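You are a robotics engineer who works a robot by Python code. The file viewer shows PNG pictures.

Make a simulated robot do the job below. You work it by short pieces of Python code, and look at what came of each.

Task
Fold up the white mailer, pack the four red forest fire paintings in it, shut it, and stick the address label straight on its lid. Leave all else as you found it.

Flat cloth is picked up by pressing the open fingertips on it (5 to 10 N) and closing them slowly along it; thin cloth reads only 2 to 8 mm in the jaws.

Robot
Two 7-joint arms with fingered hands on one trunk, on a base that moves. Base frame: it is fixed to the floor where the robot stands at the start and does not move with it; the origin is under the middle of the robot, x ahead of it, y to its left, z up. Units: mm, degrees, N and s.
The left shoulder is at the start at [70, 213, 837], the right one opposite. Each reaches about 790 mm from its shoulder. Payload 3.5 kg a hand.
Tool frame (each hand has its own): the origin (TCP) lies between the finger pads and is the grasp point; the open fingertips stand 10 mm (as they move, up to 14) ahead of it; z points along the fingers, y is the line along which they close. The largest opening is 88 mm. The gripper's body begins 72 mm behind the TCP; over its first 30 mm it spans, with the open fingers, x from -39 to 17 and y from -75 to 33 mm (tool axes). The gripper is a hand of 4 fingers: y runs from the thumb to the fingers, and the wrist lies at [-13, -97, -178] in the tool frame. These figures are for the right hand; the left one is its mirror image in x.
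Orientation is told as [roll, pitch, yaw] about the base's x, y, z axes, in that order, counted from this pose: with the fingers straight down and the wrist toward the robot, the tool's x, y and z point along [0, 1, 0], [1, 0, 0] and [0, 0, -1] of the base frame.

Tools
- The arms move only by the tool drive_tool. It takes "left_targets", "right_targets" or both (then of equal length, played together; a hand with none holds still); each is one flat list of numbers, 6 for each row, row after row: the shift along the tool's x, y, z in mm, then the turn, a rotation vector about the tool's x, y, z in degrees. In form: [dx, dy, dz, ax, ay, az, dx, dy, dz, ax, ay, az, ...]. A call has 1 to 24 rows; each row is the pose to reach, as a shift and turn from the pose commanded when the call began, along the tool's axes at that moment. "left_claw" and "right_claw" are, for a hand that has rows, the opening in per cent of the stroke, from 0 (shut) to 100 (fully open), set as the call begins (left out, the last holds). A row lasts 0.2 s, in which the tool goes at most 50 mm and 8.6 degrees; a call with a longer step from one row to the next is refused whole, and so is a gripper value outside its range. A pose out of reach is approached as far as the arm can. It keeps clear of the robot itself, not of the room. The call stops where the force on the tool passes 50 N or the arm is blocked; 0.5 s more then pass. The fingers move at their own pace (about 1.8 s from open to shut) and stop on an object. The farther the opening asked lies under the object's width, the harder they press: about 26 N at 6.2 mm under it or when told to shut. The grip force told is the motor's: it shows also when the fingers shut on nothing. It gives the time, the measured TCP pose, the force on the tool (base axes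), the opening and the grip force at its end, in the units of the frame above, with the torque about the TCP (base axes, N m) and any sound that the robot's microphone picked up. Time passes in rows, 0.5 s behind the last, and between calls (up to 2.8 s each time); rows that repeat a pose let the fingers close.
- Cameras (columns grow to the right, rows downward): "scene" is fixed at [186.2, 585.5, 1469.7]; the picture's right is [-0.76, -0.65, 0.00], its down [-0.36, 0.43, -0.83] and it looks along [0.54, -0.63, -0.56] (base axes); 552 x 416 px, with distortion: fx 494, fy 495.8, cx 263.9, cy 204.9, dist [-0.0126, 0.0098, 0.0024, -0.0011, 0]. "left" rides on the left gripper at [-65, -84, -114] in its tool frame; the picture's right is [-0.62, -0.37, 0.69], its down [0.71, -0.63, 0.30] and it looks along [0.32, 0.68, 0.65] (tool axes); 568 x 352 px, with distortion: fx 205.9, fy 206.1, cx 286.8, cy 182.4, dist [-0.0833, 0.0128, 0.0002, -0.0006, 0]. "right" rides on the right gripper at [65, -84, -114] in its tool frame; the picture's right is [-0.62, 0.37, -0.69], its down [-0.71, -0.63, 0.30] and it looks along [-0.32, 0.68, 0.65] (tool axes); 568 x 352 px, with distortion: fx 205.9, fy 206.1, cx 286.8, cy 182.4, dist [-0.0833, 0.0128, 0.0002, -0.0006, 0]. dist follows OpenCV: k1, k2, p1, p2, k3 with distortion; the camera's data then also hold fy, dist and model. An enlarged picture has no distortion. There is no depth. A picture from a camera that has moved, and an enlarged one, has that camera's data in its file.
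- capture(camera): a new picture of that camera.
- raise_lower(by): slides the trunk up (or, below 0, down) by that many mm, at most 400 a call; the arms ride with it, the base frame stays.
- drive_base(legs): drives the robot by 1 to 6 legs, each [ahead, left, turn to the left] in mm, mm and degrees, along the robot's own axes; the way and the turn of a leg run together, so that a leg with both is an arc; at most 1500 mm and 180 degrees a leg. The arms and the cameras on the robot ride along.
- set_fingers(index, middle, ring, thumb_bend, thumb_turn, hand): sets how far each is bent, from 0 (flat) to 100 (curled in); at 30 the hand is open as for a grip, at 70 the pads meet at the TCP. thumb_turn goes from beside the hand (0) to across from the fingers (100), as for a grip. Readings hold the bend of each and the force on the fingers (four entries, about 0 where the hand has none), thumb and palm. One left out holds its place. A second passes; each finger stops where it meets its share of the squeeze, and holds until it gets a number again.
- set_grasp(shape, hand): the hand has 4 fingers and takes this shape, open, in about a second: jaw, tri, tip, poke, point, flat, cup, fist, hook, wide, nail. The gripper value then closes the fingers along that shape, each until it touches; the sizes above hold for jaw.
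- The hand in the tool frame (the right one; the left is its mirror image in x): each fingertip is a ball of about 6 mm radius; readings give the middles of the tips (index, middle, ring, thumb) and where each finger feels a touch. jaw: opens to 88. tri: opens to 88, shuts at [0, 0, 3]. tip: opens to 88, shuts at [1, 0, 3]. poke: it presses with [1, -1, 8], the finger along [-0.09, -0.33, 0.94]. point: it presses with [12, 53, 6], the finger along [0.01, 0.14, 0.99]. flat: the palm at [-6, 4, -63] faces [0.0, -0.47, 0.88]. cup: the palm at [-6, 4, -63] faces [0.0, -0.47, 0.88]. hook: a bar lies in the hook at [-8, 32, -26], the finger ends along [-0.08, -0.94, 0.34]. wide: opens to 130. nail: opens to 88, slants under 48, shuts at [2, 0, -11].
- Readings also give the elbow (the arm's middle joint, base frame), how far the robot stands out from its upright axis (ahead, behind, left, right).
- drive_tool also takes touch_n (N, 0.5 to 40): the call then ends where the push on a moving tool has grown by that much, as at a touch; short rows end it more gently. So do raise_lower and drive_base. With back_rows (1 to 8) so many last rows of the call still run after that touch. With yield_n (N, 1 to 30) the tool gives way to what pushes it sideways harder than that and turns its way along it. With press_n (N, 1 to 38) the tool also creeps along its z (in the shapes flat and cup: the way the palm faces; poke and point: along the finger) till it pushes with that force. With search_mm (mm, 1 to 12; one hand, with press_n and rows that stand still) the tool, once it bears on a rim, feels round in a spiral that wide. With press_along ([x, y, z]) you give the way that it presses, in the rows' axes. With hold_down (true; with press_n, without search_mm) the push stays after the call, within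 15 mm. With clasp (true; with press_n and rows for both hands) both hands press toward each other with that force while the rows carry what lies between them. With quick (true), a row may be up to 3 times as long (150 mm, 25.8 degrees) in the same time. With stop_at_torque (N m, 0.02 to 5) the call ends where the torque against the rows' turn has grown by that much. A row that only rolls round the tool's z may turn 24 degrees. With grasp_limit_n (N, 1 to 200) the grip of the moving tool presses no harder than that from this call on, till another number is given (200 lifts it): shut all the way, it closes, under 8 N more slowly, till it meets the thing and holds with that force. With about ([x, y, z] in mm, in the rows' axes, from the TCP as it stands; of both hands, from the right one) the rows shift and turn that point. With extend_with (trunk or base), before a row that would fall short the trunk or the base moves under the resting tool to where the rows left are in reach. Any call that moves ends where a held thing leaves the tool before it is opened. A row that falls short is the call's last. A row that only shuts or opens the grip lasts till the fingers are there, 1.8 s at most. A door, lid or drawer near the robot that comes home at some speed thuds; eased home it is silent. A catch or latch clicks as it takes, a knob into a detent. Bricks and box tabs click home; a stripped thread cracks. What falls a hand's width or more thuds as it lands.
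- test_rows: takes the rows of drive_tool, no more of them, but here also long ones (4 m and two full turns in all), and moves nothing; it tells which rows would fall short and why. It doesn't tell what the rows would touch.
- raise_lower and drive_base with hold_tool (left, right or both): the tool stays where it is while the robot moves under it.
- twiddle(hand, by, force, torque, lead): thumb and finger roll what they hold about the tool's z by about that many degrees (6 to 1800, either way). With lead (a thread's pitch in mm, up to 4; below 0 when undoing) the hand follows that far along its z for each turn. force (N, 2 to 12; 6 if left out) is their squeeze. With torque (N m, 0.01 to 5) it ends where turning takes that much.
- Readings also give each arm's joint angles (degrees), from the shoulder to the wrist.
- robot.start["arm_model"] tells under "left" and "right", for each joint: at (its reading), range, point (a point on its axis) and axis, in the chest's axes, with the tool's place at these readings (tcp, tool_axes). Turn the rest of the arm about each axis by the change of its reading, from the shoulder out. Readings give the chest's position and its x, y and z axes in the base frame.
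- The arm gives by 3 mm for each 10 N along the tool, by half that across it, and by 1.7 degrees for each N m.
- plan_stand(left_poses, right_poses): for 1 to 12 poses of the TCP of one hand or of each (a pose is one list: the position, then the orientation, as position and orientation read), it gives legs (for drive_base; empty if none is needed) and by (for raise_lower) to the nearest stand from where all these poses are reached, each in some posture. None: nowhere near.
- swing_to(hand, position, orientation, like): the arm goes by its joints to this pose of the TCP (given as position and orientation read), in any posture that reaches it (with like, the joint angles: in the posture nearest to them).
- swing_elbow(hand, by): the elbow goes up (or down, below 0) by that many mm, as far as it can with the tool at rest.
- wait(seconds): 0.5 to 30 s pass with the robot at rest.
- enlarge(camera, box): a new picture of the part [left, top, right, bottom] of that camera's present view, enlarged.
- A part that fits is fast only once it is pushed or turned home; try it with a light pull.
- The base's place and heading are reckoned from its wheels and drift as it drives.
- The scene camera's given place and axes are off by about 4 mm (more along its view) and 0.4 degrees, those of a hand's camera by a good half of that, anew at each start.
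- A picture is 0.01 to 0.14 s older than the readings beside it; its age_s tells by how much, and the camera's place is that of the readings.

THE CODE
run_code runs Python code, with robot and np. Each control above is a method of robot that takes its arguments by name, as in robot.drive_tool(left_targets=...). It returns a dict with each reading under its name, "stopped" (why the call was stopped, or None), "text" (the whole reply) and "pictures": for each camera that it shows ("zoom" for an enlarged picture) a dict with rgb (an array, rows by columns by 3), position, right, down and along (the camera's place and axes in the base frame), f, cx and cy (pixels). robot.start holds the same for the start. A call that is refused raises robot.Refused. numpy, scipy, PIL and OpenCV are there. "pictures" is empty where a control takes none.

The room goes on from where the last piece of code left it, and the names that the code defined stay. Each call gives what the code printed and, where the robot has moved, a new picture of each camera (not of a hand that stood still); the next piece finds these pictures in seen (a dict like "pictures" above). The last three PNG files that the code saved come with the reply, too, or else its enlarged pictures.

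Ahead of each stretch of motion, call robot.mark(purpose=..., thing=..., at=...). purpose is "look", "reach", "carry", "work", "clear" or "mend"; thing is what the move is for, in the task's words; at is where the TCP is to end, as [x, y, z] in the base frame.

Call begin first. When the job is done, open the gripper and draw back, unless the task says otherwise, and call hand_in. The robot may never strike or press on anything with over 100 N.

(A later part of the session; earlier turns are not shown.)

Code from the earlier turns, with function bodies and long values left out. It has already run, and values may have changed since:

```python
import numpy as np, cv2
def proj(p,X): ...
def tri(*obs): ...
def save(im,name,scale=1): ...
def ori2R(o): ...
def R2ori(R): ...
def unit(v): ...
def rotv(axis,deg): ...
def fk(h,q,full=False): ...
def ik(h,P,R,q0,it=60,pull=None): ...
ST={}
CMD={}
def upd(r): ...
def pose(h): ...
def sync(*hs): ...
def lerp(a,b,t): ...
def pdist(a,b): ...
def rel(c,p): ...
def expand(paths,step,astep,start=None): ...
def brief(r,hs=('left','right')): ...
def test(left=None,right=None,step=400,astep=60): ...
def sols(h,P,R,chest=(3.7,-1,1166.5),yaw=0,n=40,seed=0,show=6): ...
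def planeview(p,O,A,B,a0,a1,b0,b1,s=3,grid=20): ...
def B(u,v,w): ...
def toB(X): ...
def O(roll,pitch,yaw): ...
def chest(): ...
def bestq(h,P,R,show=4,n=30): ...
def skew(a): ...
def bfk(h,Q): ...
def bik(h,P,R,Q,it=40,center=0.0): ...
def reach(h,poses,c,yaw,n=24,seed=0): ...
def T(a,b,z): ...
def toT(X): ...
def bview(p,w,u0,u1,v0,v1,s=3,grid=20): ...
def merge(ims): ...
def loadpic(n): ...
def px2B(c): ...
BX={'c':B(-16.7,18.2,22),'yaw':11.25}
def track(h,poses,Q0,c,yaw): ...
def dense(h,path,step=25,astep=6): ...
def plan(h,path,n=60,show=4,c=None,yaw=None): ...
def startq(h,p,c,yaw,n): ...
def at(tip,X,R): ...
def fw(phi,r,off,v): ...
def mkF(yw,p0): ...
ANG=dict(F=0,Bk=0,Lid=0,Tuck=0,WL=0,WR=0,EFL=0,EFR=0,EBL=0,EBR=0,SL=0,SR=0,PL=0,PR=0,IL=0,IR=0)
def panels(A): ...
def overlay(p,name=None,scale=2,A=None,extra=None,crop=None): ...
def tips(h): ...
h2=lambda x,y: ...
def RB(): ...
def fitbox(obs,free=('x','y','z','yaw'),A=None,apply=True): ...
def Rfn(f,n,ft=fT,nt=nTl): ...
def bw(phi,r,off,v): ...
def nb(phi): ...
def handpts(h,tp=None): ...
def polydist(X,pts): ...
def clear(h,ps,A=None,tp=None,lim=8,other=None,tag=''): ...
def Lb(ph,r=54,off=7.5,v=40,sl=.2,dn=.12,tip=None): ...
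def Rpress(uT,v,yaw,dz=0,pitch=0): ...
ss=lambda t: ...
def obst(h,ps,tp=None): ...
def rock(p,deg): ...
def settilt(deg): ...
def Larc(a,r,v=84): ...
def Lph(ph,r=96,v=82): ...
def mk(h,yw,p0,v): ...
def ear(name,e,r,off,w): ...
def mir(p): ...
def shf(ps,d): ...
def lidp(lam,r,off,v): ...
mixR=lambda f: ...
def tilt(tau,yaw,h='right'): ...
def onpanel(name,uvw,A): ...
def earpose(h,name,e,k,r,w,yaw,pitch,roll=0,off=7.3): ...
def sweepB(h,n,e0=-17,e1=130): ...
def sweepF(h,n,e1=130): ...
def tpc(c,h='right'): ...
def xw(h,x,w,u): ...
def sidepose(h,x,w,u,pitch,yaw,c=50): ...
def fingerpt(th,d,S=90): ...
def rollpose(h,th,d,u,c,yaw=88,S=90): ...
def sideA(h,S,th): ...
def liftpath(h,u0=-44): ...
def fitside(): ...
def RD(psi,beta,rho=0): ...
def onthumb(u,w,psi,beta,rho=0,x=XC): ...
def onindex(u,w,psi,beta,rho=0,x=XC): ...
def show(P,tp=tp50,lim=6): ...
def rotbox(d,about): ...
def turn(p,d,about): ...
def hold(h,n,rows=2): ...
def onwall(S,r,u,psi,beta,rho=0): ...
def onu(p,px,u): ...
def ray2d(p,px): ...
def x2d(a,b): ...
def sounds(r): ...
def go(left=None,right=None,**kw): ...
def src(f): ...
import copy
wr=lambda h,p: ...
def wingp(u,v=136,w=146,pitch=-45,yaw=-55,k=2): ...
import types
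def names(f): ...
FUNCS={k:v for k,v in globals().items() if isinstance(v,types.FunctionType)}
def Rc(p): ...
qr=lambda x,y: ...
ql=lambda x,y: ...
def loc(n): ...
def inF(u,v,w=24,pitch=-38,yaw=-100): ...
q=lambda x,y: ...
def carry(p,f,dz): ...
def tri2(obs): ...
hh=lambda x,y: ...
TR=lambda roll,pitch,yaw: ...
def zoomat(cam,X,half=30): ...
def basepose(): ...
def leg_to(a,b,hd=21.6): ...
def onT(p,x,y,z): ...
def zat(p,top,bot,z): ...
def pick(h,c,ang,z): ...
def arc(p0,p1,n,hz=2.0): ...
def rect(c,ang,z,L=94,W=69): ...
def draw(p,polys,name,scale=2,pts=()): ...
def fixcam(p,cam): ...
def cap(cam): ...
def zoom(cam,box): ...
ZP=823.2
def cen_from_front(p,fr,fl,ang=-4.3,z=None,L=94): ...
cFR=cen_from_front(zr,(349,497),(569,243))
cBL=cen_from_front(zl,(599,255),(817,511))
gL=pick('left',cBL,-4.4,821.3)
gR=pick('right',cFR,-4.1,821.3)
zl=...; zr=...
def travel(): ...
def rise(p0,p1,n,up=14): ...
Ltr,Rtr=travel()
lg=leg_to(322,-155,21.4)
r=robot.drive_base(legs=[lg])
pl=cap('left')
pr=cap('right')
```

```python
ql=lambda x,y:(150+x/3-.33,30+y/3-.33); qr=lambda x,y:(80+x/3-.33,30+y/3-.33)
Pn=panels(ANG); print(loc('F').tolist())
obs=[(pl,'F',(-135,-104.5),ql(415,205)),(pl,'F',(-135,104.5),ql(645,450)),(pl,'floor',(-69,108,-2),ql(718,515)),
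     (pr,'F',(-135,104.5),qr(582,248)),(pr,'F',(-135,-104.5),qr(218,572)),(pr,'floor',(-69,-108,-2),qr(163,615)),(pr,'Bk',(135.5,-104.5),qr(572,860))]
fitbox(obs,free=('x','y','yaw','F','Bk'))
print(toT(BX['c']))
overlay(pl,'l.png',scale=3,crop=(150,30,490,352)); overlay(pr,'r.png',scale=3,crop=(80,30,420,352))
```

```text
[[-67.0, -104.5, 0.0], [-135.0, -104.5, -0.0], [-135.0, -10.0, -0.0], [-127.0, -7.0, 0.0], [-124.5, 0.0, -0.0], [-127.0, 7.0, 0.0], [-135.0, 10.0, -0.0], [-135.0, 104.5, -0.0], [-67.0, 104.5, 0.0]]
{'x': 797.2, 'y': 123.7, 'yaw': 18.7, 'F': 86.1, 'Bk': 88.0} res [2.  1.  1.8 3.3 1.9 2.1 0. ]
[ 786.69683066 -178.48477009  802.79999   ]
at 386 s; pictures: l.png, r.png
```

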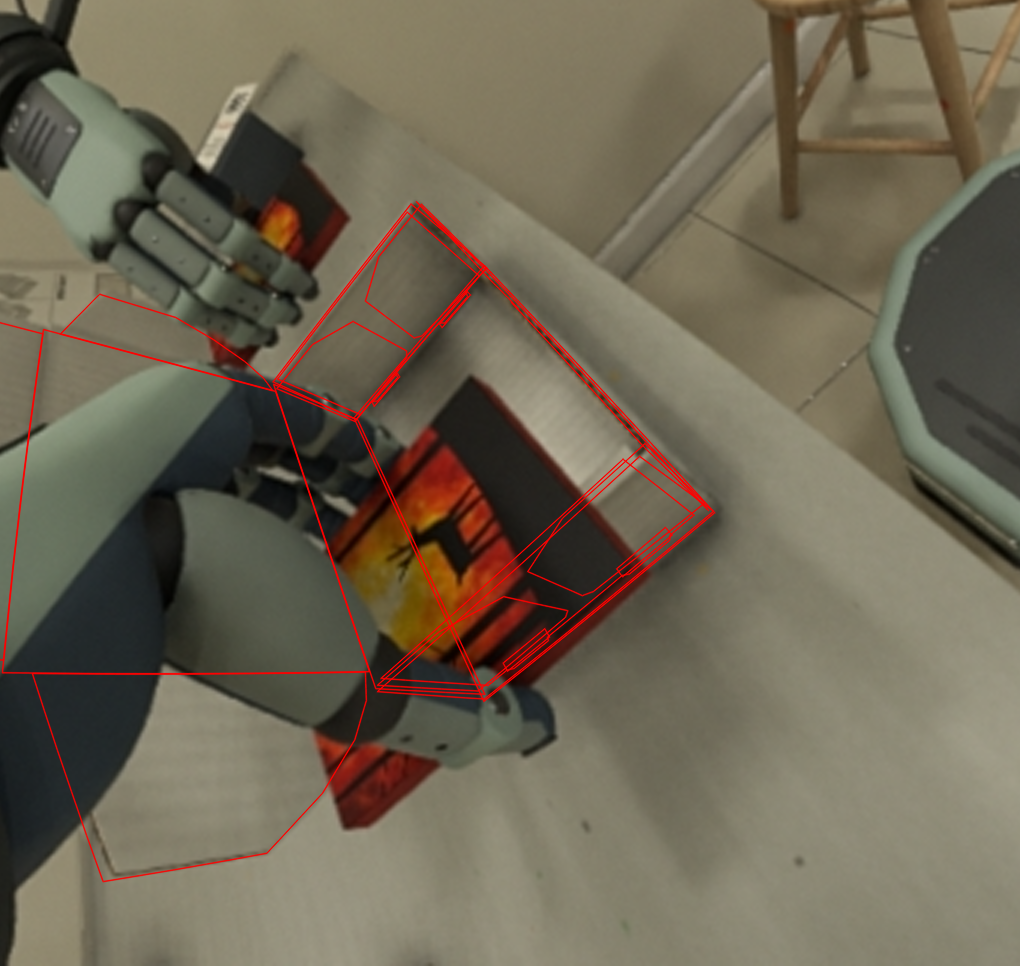

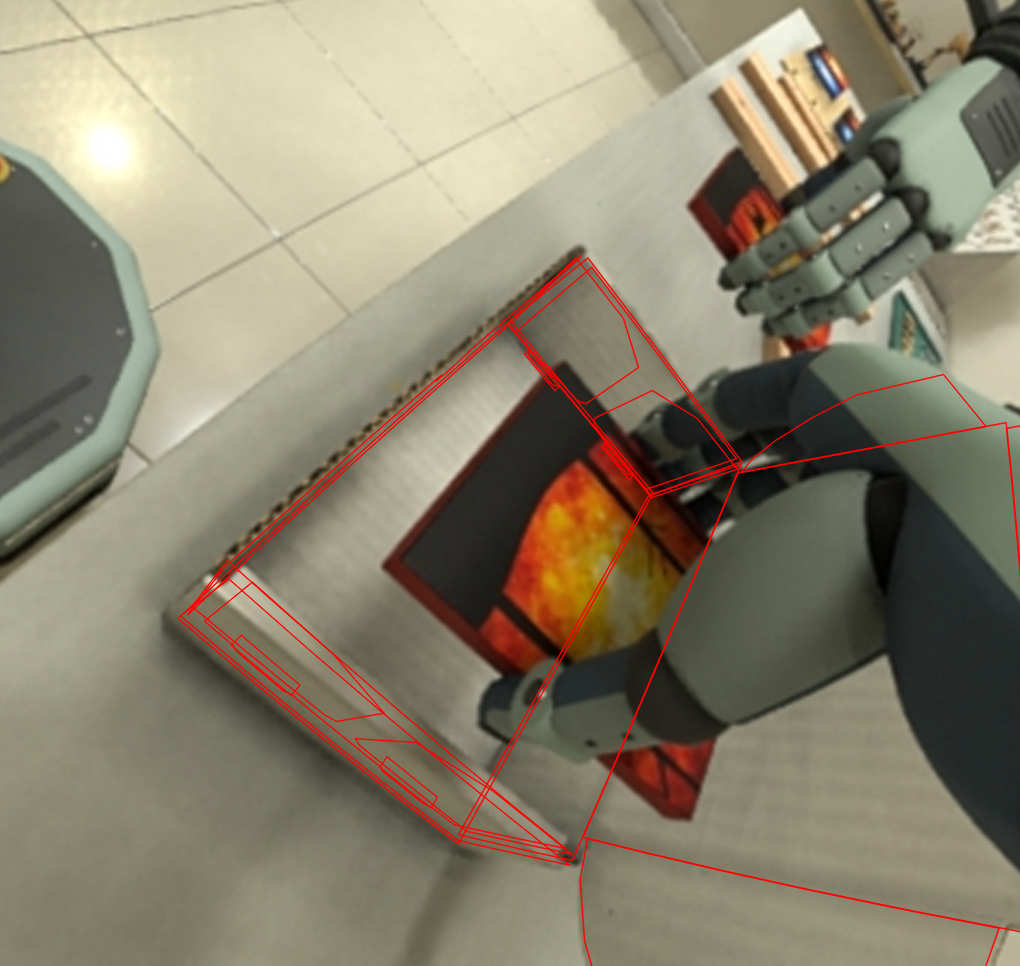

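```python
def put(h,w,v=45,u=-4):
    s=1 if h=='left' else -1; return (B(u,s*v,w),O(0,0,-s*90))
for h in('left','right'): clear(h,put(h,10.8),tp=tpc(86,h),lim=15,tag=h)
Lw=(B(-8,122,122),O(0,0,-90))
clear('right',put('right',10.8),tp=tpc(86,'right'),lim=60,other=(Lw,tpc(80,'left')),tag='vs L'); print(toB(CMD['left'][0]),toB(CMD['right'][0]))
robot.mark(purpose='carry',thing='red forest fire painting (first, into the mailer)',at=[float(x) for x in put('right',10.8)[0]])
Rp_=[lerp(CMD['right'],put('right',105),.55),put('right',100),put('right',72),put('right',46)]
r=go(right=Rp_,left=[lerp(CMD['left'],Lw,f) for f in(.3,.6,.85,1)])
pr=cap('right'); overlay(pr,'r.png',scale=3,crop=(80,30,420,352)); pl=cap('left'); overlay(pl,'l.png',scale=3,crop=(150,30,490,352)); print(toB(pose('right')[0]))
```

```text
left {'floor:index2': 2, 'floor:middle2': 2, 'floor:thumb2': 3, 'floor:ring2': 4, 'table:index2': 4, 'IL:thumb2': 5, 'EFL:thumb2': 6, 'EBL:thumb2': 9, 'SL:thumb2': 10, 'IL:thumb1': 14}
right {'floor:index2': 2, 'floor:middle2': 2, 'floor:thumb2': 3, 'floor:ring2': 4, 'table:index2': 4, 'IR:thumb2': 5, 'EFR:thumb2': 6, 'EBR:thumb2': 9, 'SR:thumb2': 10, 'IR:thumb1': 14}
vs L {'floor:index2': 2, 'floor:middle2': 2, 'floor:thumb2': 3, 'floor:ring2': 4, 'table:index2': 4, 'IR:thumb2': 5, 'EFR:thumb2': 6, 'EBR:thumb2': 9, 'SR:thumb2': 10, 'IR:thumb1': 14, 'EFR:thumb1': 16, 'EBR:thumb1': 18, 'SR:thumb1': 20, 'SR:flange': 29, 'IR:flange': 29, 'Lid:flange': 34, 'WR:flange': 34, 'floor:index1': 35, 'EBR:flange': 36, 'WR:wrist': 37, 'IR:palm': 37, 'floor:middle1': 38, 'floor:ring1': 38, 'SR:palm': 40, 'Bk:ring1': 41, 'Bk:ring2': 41, 'Lid:palm': 41, 'SR:cam': 41, 'floor:thumb1': 42, 'Lid:ring1': 42, 'WR:palm': 42, 'F:cam': 43, 'Bk:palm': 43, 'EFR:flange': 43, 'EBR:palm': 43, 'IR:cam':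 43, 'Lid:wrist': 44, 'EFR:cam': 45, 'Lid:ring2': 46, 'F:palm': 47, 'EFR:palm': 47, 'F:index1': 48, 'F:index2': 49, 'Tuck:wrist': 51, 'Bk:flange': 53, 'F:thumb1': 54, 'Bk:middle2': 54, 'F:thumb2': 56, 'Bk:middle1': 56, 'Lid:middle1': 58, 'Bk:thumb1': 59, 'Lid:thumb1': 59, 'Tuck:flange': 60}
[-20.01076709 131.47844159 133.10001   ] [-11.95563426 -66.73700896 131.40001   ]
t 388.0 stopped: None
  left [751.8, 235.9, 924.1] [-0.2, 0.0, -71.2] F [-0.4, 0.0, -1.0] T [-0.02, -0.02, 0.0] w 67.7 ff [6.8, 2.3, 2.4, 0.0, 11.5, 0.0] q [103.1, 36.8, 59.2, 96.7, 32.2, -25.7, -113.0]
  right [807.9, 79.1, 849.0] [-0.2, 0.1, 109.0] F [0.1, 0.0, 0.1] T [-0.01, 0.0, 0.01] w 64.1 ff [8.2, 4.1, 1.5, 0.0, 13.8, 0.0] q [101.4, 27.2, 40.5, 93.6, 9.4, -19.6, -104.5]
  > left_touch: [[-5.1, 33.9, 2.6], [9.1, 34.7, 3.3], [23.3, 34.6, -0.6], [-0.6, -35.8, 1.1]]
  > right_touch: [[4.5, 35.5, 3.1], [-8.8, 34.7, 3.6], [-22.8, 35.0, 0.2], [0.2, -35.1, 2.8]]
  > left joints allow a turn about the tool's z of: [110.0, -200.0]
  > right joints allow a turn about the tool's z of: [180.0, -120.0]
[ -4.08794567 -45.64579097  46.20001   ]
at 388 s; pictures: scene, right, left, r.png, l.png
```

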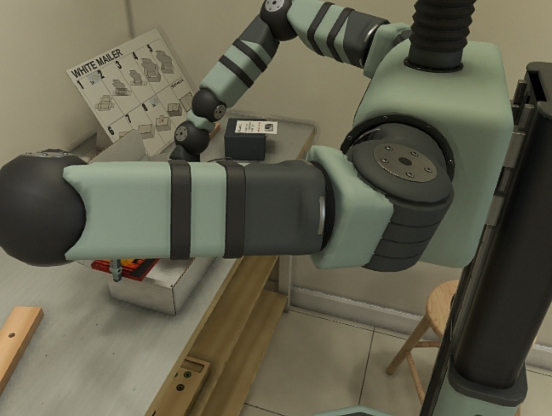

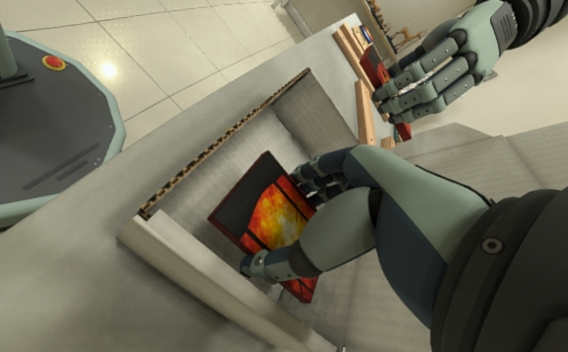

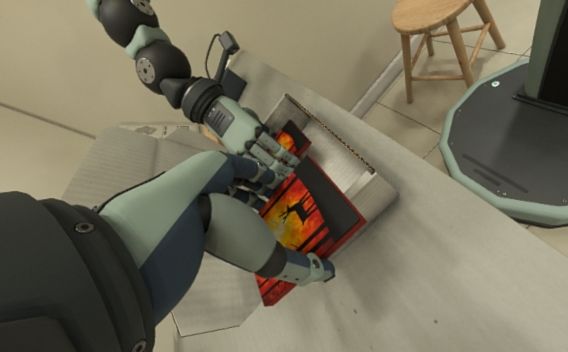

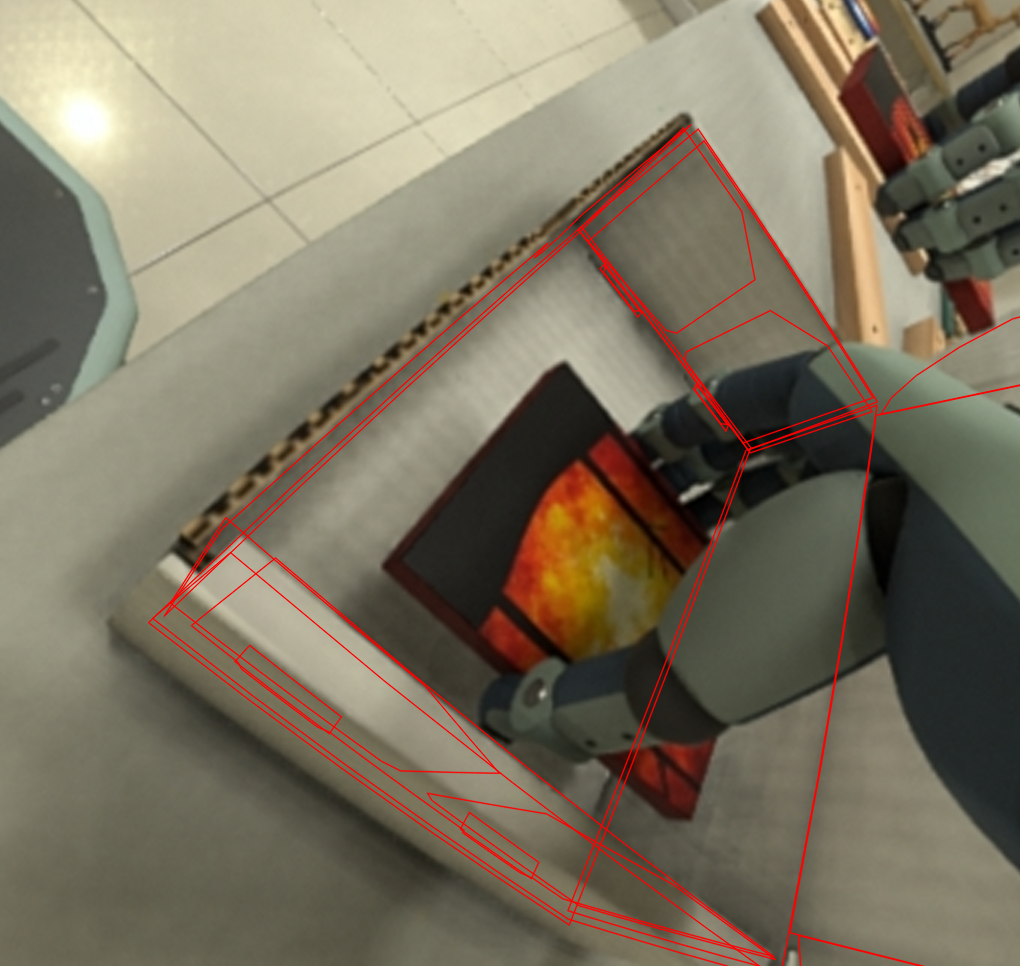

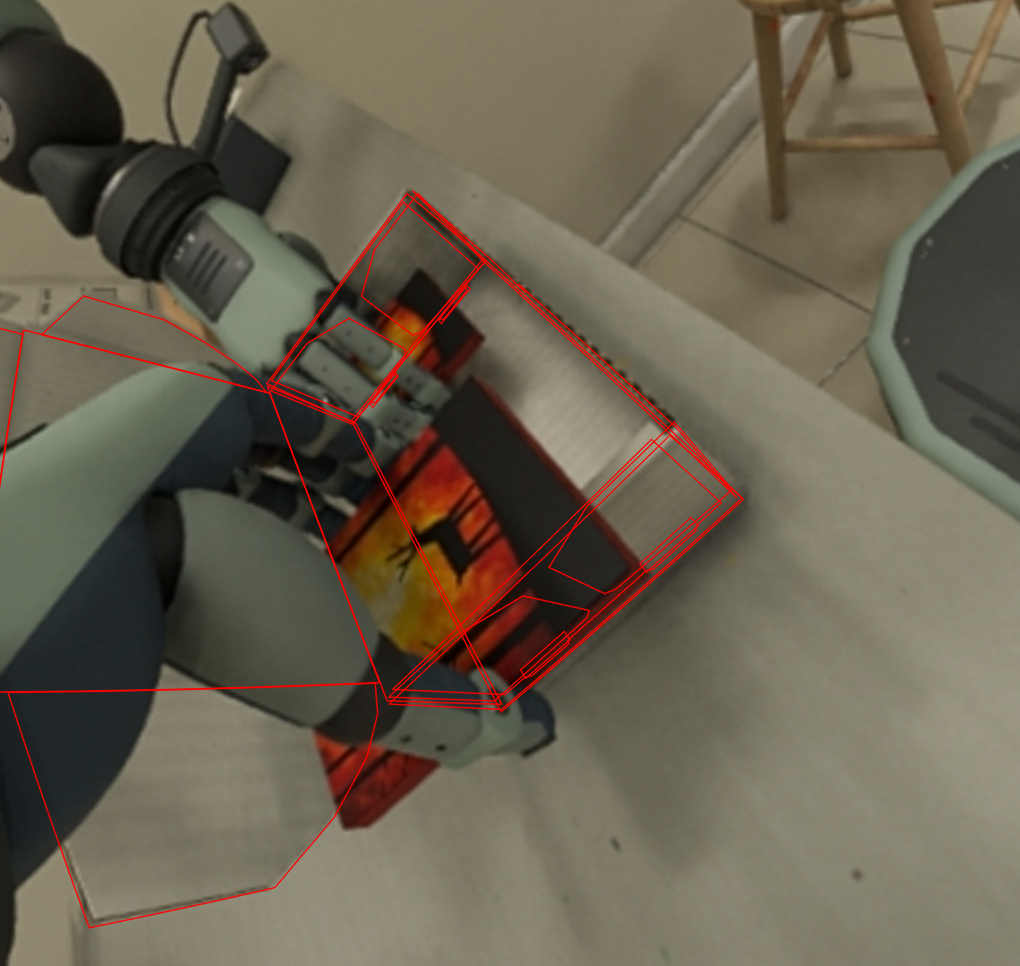

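```python
r=go(right=[put('right',24),put('right',13),put('right',10.8)],quiet=True); print(r['right_contact_force'],toB(pose('right')[0]))
robot.mark(purpose='clear',thing='red forest fire painting (first)',at=[float(x) for x in put('right',130,112,-12)[0]])
r=go(right=[put('right',10.8)]*2,right_claw=87,quiet=True); print(r['right_width'],r['right_finger forces'])
Rp_=[put('right',25),put('right',58),put('right',92,48),put('right',118,72,-8),put('right',128,100,-12),put('right',130,112,-12),put('right',130,112,-12),put('right',130,112,-12)]
Lp=[Lw,Lw,Lw,put('left',118,105,-7),put('left',110,76,-5),put('left',98,50),put('left',72),put('left',46)]
r=go(left=Lp,right=Rp_)
pr=cap('right'); overlay(pr,'r.png',scale=3,crop=(80,30,420,352)); pl=cap('left'); overlay(pl,'l.png',scale=3,crop=(150,30,490,352)); print(toB(pose('left')[0]))
```

```text
[0.2, 0.5, -0.8] [ -5.07659477 -47.63389885  10.50001   ]
  resync right
76.1 [0.1, 0.0, 0.1, 0.1, 0.1, 0.1]
t 392.4 stopped: None
  left [780.5, 163.7, 849.0] [-0.2, 0.1, -71.2] F [-0.1, 0.6, -0.5] T [0.01, -0.02, -0.02] w 67.7 ff [6.7, 2.3, 2.4, 0.0, 11.5, 0.1] q [91.4, 22.8, 59.8, 86.7, 26.2, -18.6, -110.9]
  right [822.8, 13.0, 932.3] [0.1, -0.4, 108.9] F [-0.1, 0.5, 0.0] T [0.0, -0.03, 0.01] w 76.1 ff [0.0, 0.0, 0.1, 0.0, 0.0, 0.0] q [117.6, 39.9, 37.4, 103.6, 16.0, -28.1, -106.7]
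  > left_touch: [[-5.0, 34.1, 3.3], [8.6, 33.3, 3.2], [22.3, 33.4, 0.2], [-0.1, -35.7, 0.5]]
  > left joints allow a turn about the tool's z of: [100.0, -150.0]
  > right joints allow a turn about the tool's z of: [310.0, -120.0]
[-2.95623092 43.2734939  46.20001   ]
at 392 s; pictures: scene, right, left, r.png, l.png
```

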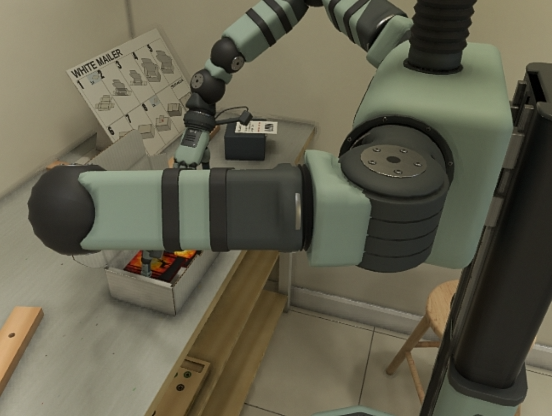

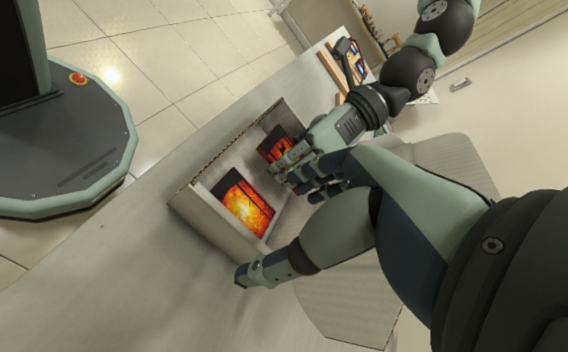

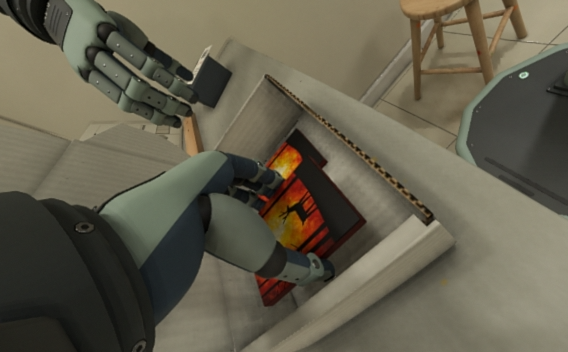

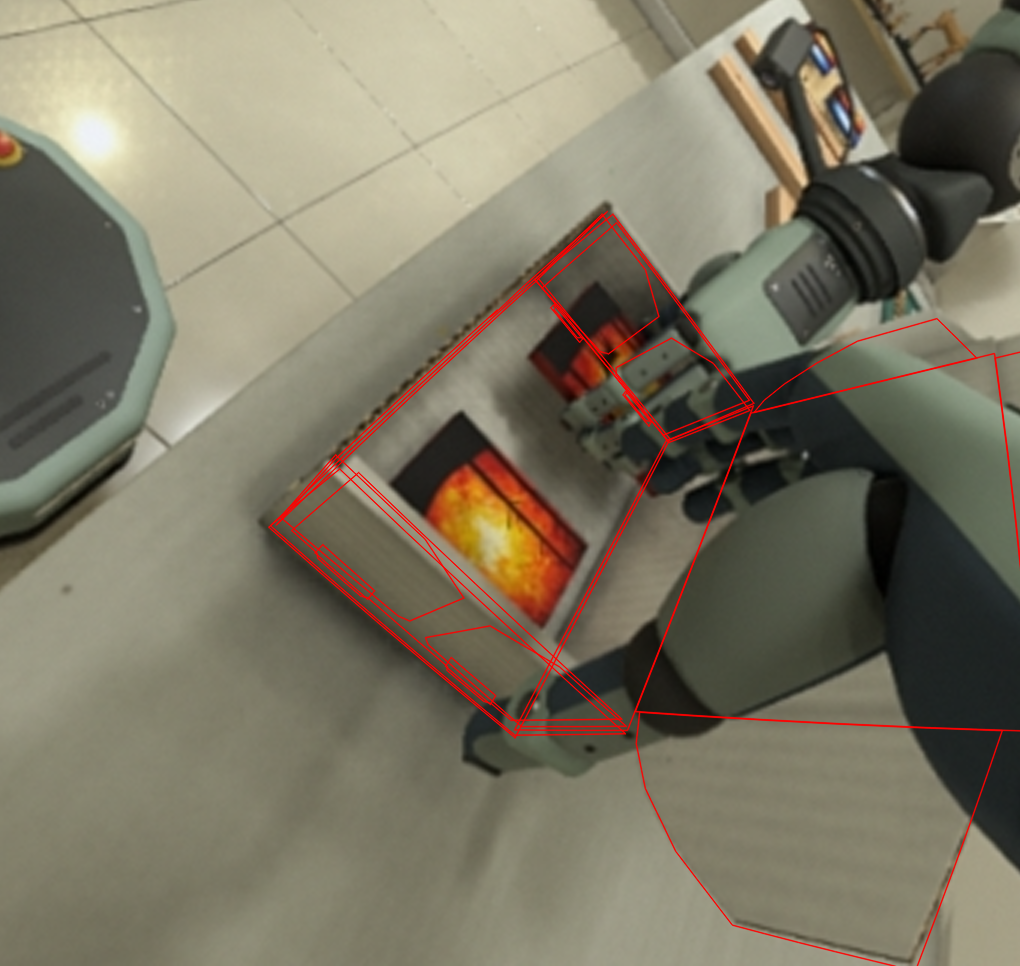

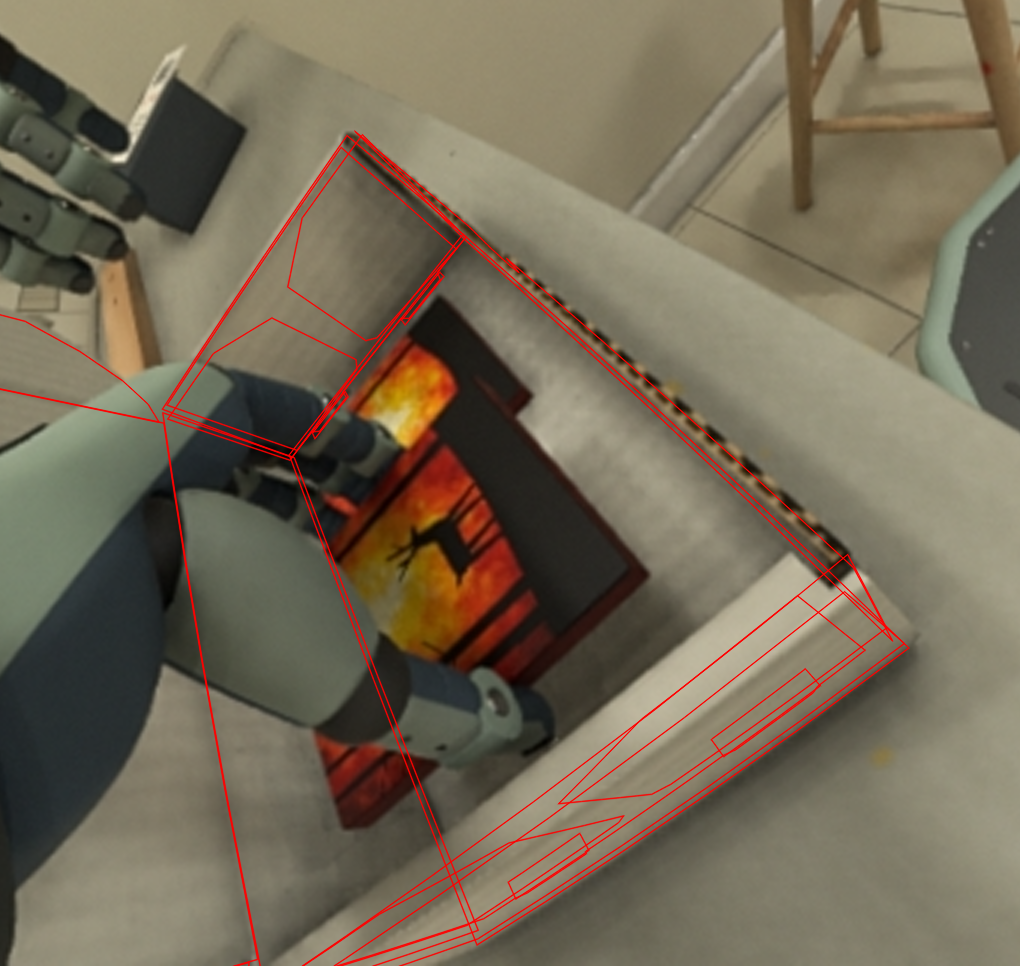

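```python
robot.mark(purpose='carry',thing='red forest fire painting (second, into the mailer)',at=[float(x) for x in put('left',10.8)[0]])
r=go(left=[put('left',24),put('left',13),put('left',10.8)],quiet=True); print(r['left_contact_force'],toB(pose('left')[0]))
Ltr,Rtr=travel()
robot.mark(purpose='clear',thing='red forest fire painting (second)',at=[float(x) for x in Ltr[0]])
r=go(left=[CMD['left']]*2,left_claw=87,quiet=True); print(r['left_width'],r['left_finger forces'])
Lp=[put('left',25),put('left',58),put('left',92,48),put('left',118,75,-8),lerp(put('left',126,75,-8),Ltr,.6),Ltr]
R0=CMD['right']; Rp_=[R0,R0,R0,lerp(R0,Rtr,.3),lerp(R0,Rtr,.7),Rtr]
r=go(left=Lp,right=Rp_)
zl=zoomat('left',B(0,0,8),75); zr=zoomat('right',B(0,0,8),75)
def brect(u,v,w,ang=0,L=94,W=69.5):
    Rz=rotv([0,0,1],ang); return np.array([B(*(np.array([u,v,w])+Rz@[sx*L/2,sy*W/2,0])) for sx,sy in((-1,-1),(-1,1),(1,1),(1,-1))])
draw(zl,[brect(3,45,8),brect(3,-45,8)],'l.png'); draw(zr,[brect(3,45,8),brect(3,-45,8)],'r.png')
```

```text
[0.3, -0.5, -0.2] [-4.18645936 44.00598143 10.70001   ]
77.2 [0.0, 0.0, 0.1, 0.0, 0.0, 0.0]
Traceback (most recent call last):
  File "code244", line 8, in <module>
    r=go(left=Lp,right=Rp_)
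  File "code189", line 4, in go
    r=_go(left=left,right=right,**kw)
ValueError: setting an array element with a sequence. The requested array has an inhomogeneous shape after 2 dimensions. The detected shape was (2, 3) + inhomogeneous part.
at 396 s; pictures: scene, right, left
```

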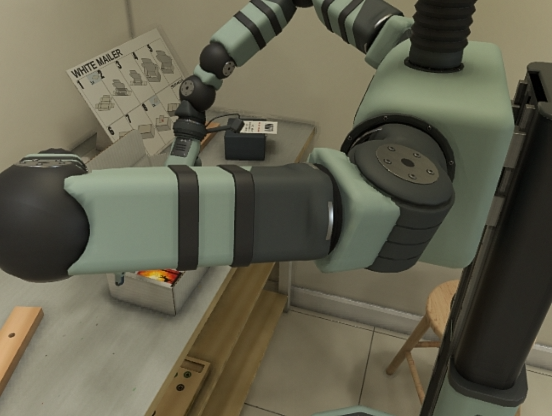

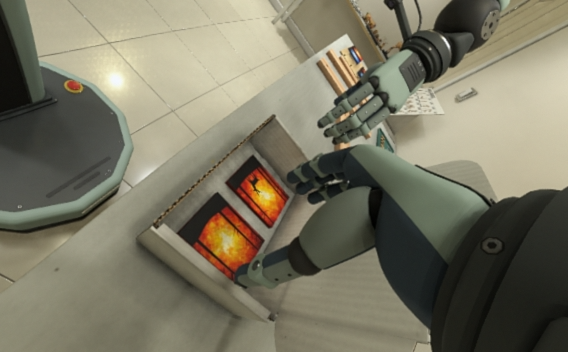

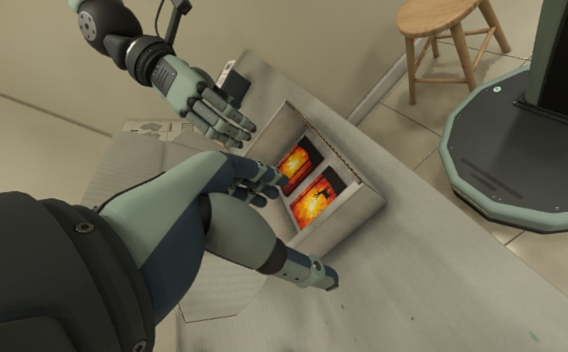

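```python
print(names(ori2R),names(R2ori))
R0=np.array([[0,1,0],[1,0,0],[0,0,-1.]])
used=set()
for f in FUNCS.values(): used|={n for n in names(f) if n in globals() and not isinstance(globals()[n],(types.FunctionType,types.ModuleType))}
print({n:type(globals()[n]).__name__ for n in sorted(used)})
print(pose('left'),CMD['left'],pose('right'),CMD['right'],ST['clock'])
```

```text
{'R0', 'from_euler', 'as_matrix', 'Rot'} {'Rot', 'as_euler', 'R0', 'from_matrix', 'T'}
{'AM': 'dict', 'ANG': 'dict', 'Aup': 'dict', 'BX': 'dict', 'CMD': 'dict', 'EDGE': 'float', 'FLAT': 'dict', 'HW': 'float', 'IT': 'ndarray', 'IX': 'ndarray', 'L0': 'tuple', 'LEN': 'list', 'Lh': 'tuple', 'MCP': 'ndarray', 'OBST': 'list', 'R0': 'ndarray', 'Re': 'ndarray', 'Rot': 'type', 'Rpin': 'tuple', 'ST': 'dict', 'TABLE': 'float', 'TB': 'ndarray', 'TH': 'ndarray', 'TH70': 'ndarray', 'TPL': 'ndarray', 'nT': 'ndarray', 'piv': 'ndarray', 'robot': 'Robot', 'tT': 'ndarray', 'tpL': 'ndarray', 'tpR': 'ndarray', 'x': 'float'}
(array([733. , 241.6, 935.2]), array([[ 0.93481155,  0.3551048 , -0.00528674],
       [ 0.35507553, -0.93481998, -0.00574217],
       [-0.00698122,  0.00349065, -0.99996954]])) (array([732.27428922, 241.67666338, 935.        ]), array([[ 0.93482568,  0.35510696,  0.        ],
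       [ 0.35510696, -0.93482568,  0.        ],
       [ 0.        ,  0.        , -1.        ]])) (array([803.3,  55.9, 935.2]), array([[-0.93603384, -0.35183307, -0.00735744],
       [-0.35187104,  0.93603672,  0.00469256],
       [ 0.00523584,  0.00698126, -0.99996192]])) (array([821.65126853,  13.7059309 , 932.79999   ]), array([[-0.9473493 , -0.32020196,  0.        ],
       [-0.32020196,  0.9473493 ,  0.        ],
       [ 0.        ,  0.        , -1.        ]])) 396.4
at 396 s; pictures: none, as the robot has not moved
```

```python
sync('left'); sync('right'); KEEP={n:copy.deepcopy(globals()[n]) for n in('AM','EDGE','FLAT','HW','IT','IX','LEN','MCP','R0','Re','TABLE','TB','TH','TH70','TPL','nT','tT','tpR')}
zl=zoomat('left',B(0,0,8),75); zr=zoomat('right',B(0,0,8),75)
def brect(u,v,w,ang=0,L=94,W=69.5):
    Rz=rotv([0,0,1],ang); return np.array([B(*(np.array([u,v,w])+Rz@[sx*L/2,sy*W/2,0])) for sx,sy in((-1,-1),(-1,1),(1,1),(1,-1))])
draw(zl,[brect(3,45,8),brect(3,-45,8)],'l.png'); draw(zr,[brect(3,45,8),brect(3,-45,8)],'r.png')
lg=leg_to(325,985,21.2); print(lg)
robot.mark(purpose='reach',thing='red forest fire paintings (third and fourth)',at=[float(x) for x in T(784,1065,935)])
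r=robot.drive_base(legs=[lg]); upd(r); sync('left'); sync('right'); brief(r); print(toT(basepose()[0]),basepose()[1])
```

```text
[3.7317910930030394, 1123.4521784433114, 0.3999999999999986]
t 402.5 stopped: None
  left [336.4, 1274.0, 935.4] [-0.4, 0.0, -68.8] F [0.0, -0.2, 0.1] T [0.06, 0.02, -0.01] w 77.2 ff [0.1, 0.1, 0.0, 0.0, 0.0, 0.0] q [105.1, 41.2, 59.5, 102.6, 33.2, -23.3, -110.9]
  right [409.0, 1088.6, 934.8] [0.3, -0.4, 111.1] F [0.2, 0.6, 0.1] T [0.02, 0.0, 0.02] w 76.1 ff [0.1, 0.1, 0.1, 0.0, 0.1, 0.0] q [115.5, 34.2, 40.7, 103.5, 14.9, -25.7, -102.6]
[322.0593927  965.00830441   0.        ] 20.8
at 402 s; pictures: scene, right, left, l.png, r.png
```

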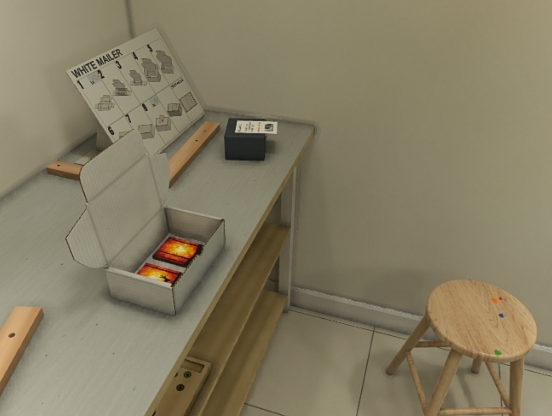

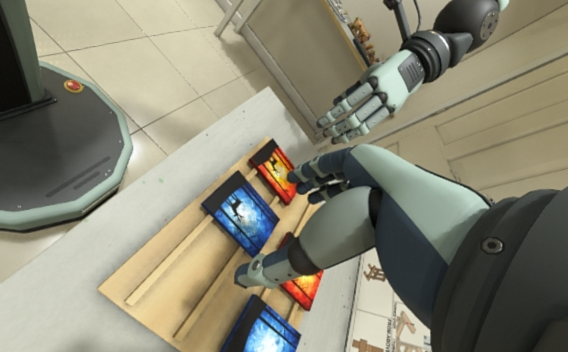

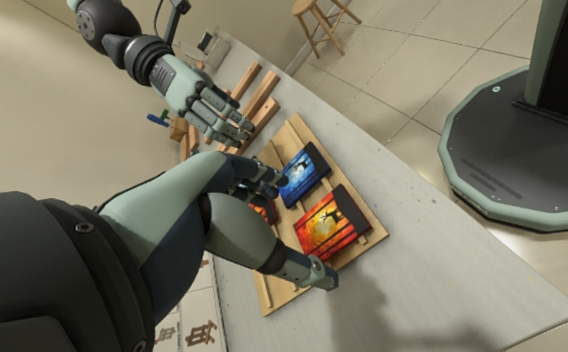

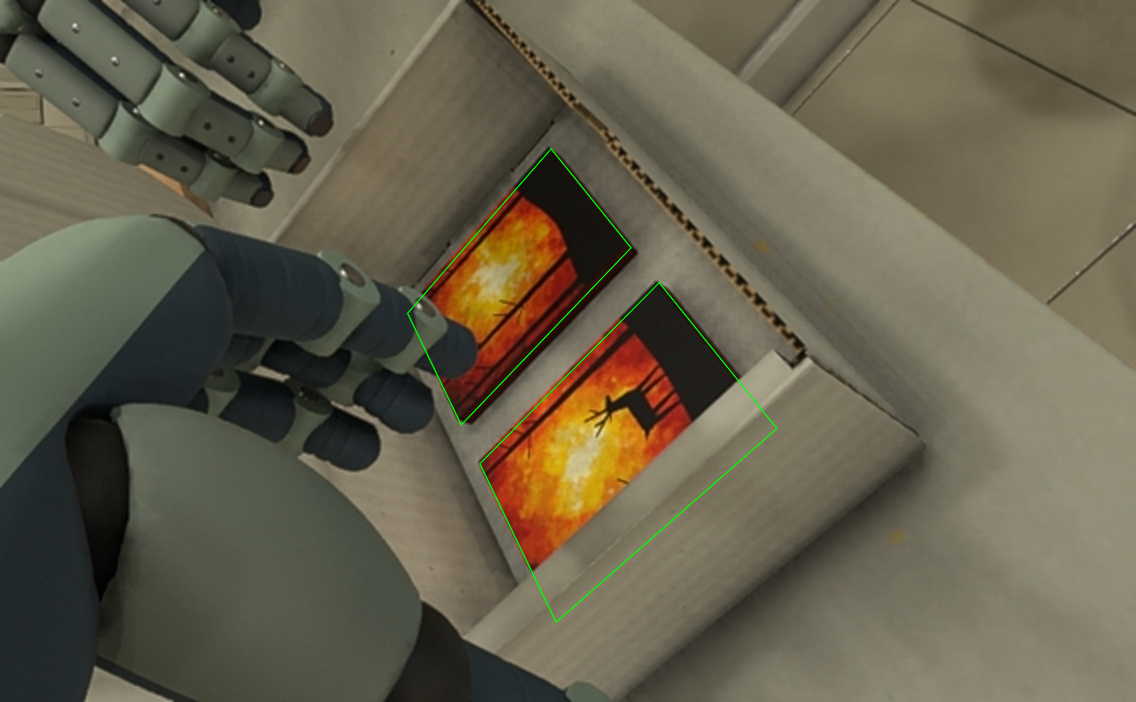

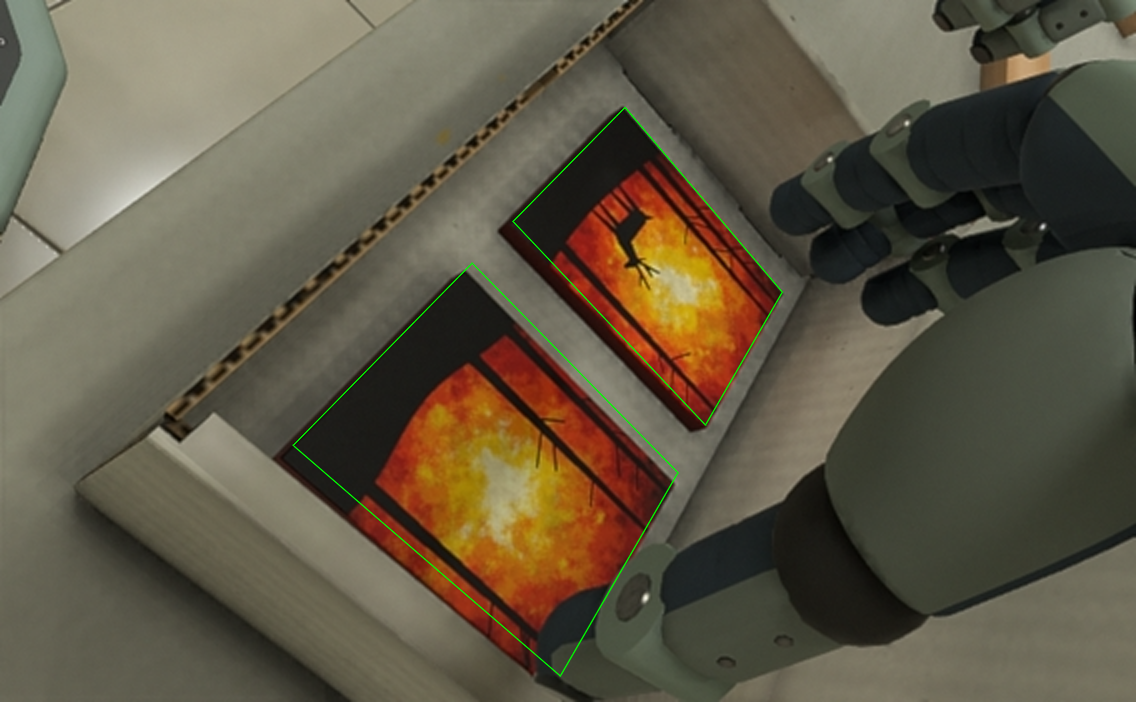

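```python
zl1=zoom('left',[230,135,410,290]); zr1=zoom('right',[185,130,345,320])
save(zl1['rgb'],'a.png',2); save(zr1['rgb'],'b.png',2); print(zl1['rgb'].shape,zr1['rgb'].shape)
```

```text
(351, 568, 3) (351, 568, 3)
at 402 s; pictures: a.png, b.png
```

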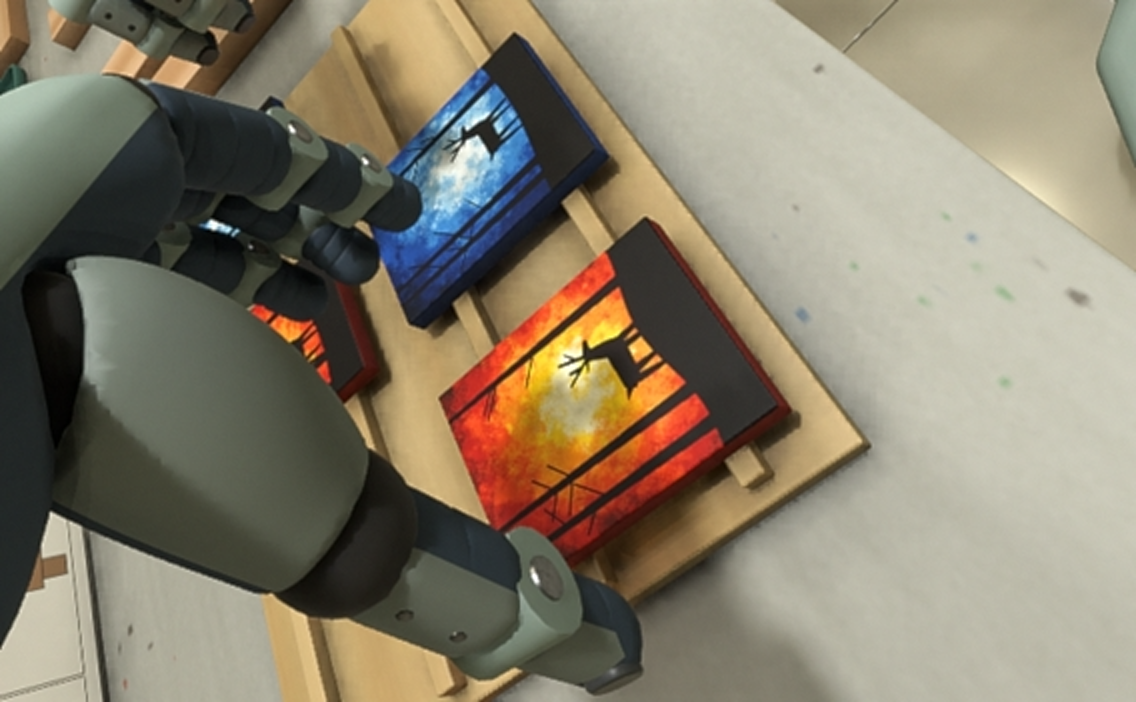

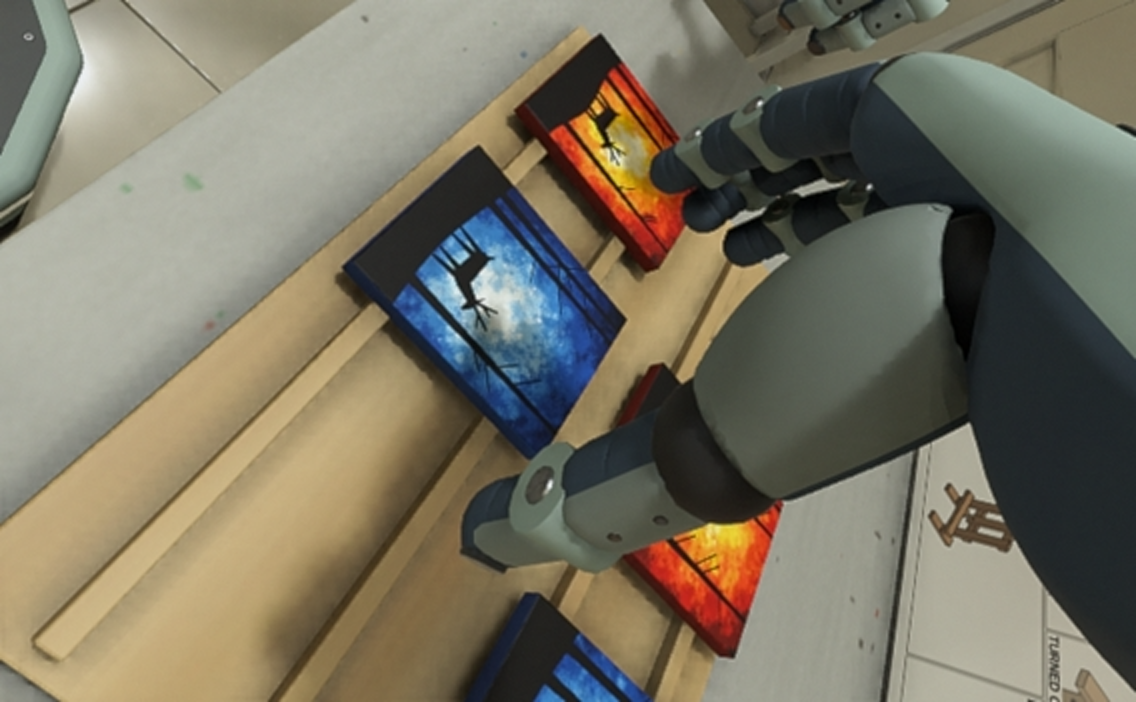

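```python
FLc=np.array([onT(zl1,*q,ZP) for q in((645,217),(779,406),(439,398))]); print(FLc.round(1),np.linalg.norm(FLc[1]-FLc[0]),np.linalg.norm(FLc[2]-FLc[0]),np.degrees(np.arctan2(*(FLc[2]-FLc[0])[[1,0]])))
cFL=((FLc[1]+FLc[2])/2)[:2]
BMc=np.array([onT(zr1,*q,ZP) for q in((664,364),(734,657))]); print(BMc.round(1),onT(zl1,363,369,ZP).round(1),np.linalg.norm(BMc[1]-BMc[0]))
cBM=BMc.mean(0)[:2]; print(cFL,cBM,cFL-cBM)
gL=pick('left',cFL,-4.4,850); gR=pick('right',cBM,-4.4,850)
BXs=copy.deepcopy(BX)
for pL_,pR_ in zip(arc(CMD['left'],gL,7),arc(CMD['right'],gR,7)):
    clear('right',pR_,tp=tpc(95,'right'),lim=25,other=(pL_,tpc(95,'left')),tag='')
t=test(left=[gL,pick('left',cFL,-4.4,821)],right=[gR,pick('right',cBM,-4.4,821)]); print(t['text'][:100])
```

```text
[[ 758.9  986.9  823.2]
 [ 764.9 1055.7  823.2]
 [ 852.6  978.8  823.2]] 69.11645555224416 94.05443705381266 -4.929466674718314
[[874.3 944.1 823.2]
 [961.3 867.5 823.2]] [876.5 944.3 823.2] 115.94473406781779
[ 808.73124423 1017.27514601] [917.77546968 905.79219869] [-109.04422545  111.48294732]
 {}
 {}
 {}
 {}
 {}
 {}
 {}
every row is in reach
left fingertips at the last pose, as now bent (base frame): [[378.0, 1197.0, 817.0], [393.0, 1203.0, 817.0], [406.0, 1207.0, 820.0], [357.0, 1285.0, 817.0]]
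right fingertips at the last pose, as now bent (base frame): [[495.0, 1220.0, 819.0], [508.0, 1225.0, 819.0], [522.0, 1229.0, 821.0], [526.0, 1136.0, 819.0]]
every row is in reach
left fingertips at the last pose, as now bent (base frame): [[378.0, 1197.0, 8
at 402 s; pictures: scene
```

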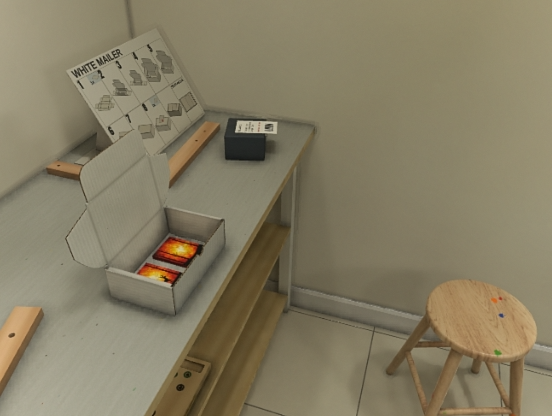

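```python
cBM=cBM+[1,0]
gL=pick('left',cFL,-4.7,848); gR=pick('right',cBM,-4.5,848); gL2=pick('left',cFL,-4.7,821.3); gR2=pick('right',cBM,-4.5,821.3)
robot.mark(purpose='reach',thing='red forest fire paintings (third and fourth)',at=[float(x) for x in gR2[0]])
r=go(left=arc(CMD['left'],gL,7)+[lerp(gL,gL2,f) for f in(.5,.85,1)],right=arc(CMD['right'],gR,7)+[lerp(gR,gR2,f) for f in(.5,.85,1)],left_claw=95,right_claw=95,quiet=True)
print(toT(pose('left')[0]),toT(gL2[0]),toT(pose('right')[0]),toT(gR2[0]),r['stopped'],r['left_finger forces'],r['right_finger forces'])
if not r['stopped'] and max(r['left_finger forces']+r['right_finger forces'])<1:
    r=go(left=[gL2]*3,right=[gR2]*3,left_claw=55,right_claw=55,grasp_limit_n=14)
zl=zoom('left',[190,110,450,271]); zr=zoom('right',[118,110,378,271])
draw(zl,[rect(cFL,-4.7,ZP)],'l.png',pts=tips('left')); draw(zr,[rect(cBM,-4.5,ZP)],'r.png',pts=tips('right'))
```

```text
resync right
[ 800.29821773 1018.94443553  821.3       ] [ 801.75478252 1017.84871557  821.3       ] [913.42338439 908.33274236 821.        ] [911.79704834 906.34141236 821.3       ] None [0.1, 0.0, 0.0, 0.0, 0.0, 0.1] [0.0, 0.0, 0.0, 0.0, 0.0, 0.0]
  off right 3.0 0.2
t 406.3 stopped: None
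  left [369.0, 1242.1, 821.4] [0.0, -0.1, -73.2] F [0.3, -1.3, -0.1] T [0.01, -0.02, 0.0] w 66.3 ff [7.0, 3.5, 2.9, 0.0, 13.4, 0.0] q [89.1, 26.6, 56.3, 83.6, 23.8, -23.0, -118.8]
  right [512.5, 1176.2, 822.7] [-0.1, -0.1, 107.0] F [0.3, -0.6, 0.6] T [0.03, 0.01, 0.02] w 70.3 ff [6.5, 3.6, 2.6, 0.1, 12.3, 0.0] q [87.1, 9.3, 41.7, 48.4, 5.8, -42.1, -99.9]
  > left_mean force: [-0.14, 0.02, -0.09]
  > left_touch: [[-5.1, 35.9, 3.0], [9.0, 36.4, 3.7], [22.9, 35.1, 0.0], [-1.4, -34.1, 3.5]]
  > right_mean force: [0.19, -0.07, -0.09]
  > right_touch: [[4.7, 36.3, 2.3], [-8.9, 36.8, 4.5], [-23.3, 34.7, 0.0], [0.3, -34.1, 1.8]]
  > left joints allow a turn about the tool's z of: [110.0, -170.0]
  > right joints allow a turn about the tool's z of: [130.0, -10.0]
at 406 s; pictures: scene, right, left, l.png, r.png
```

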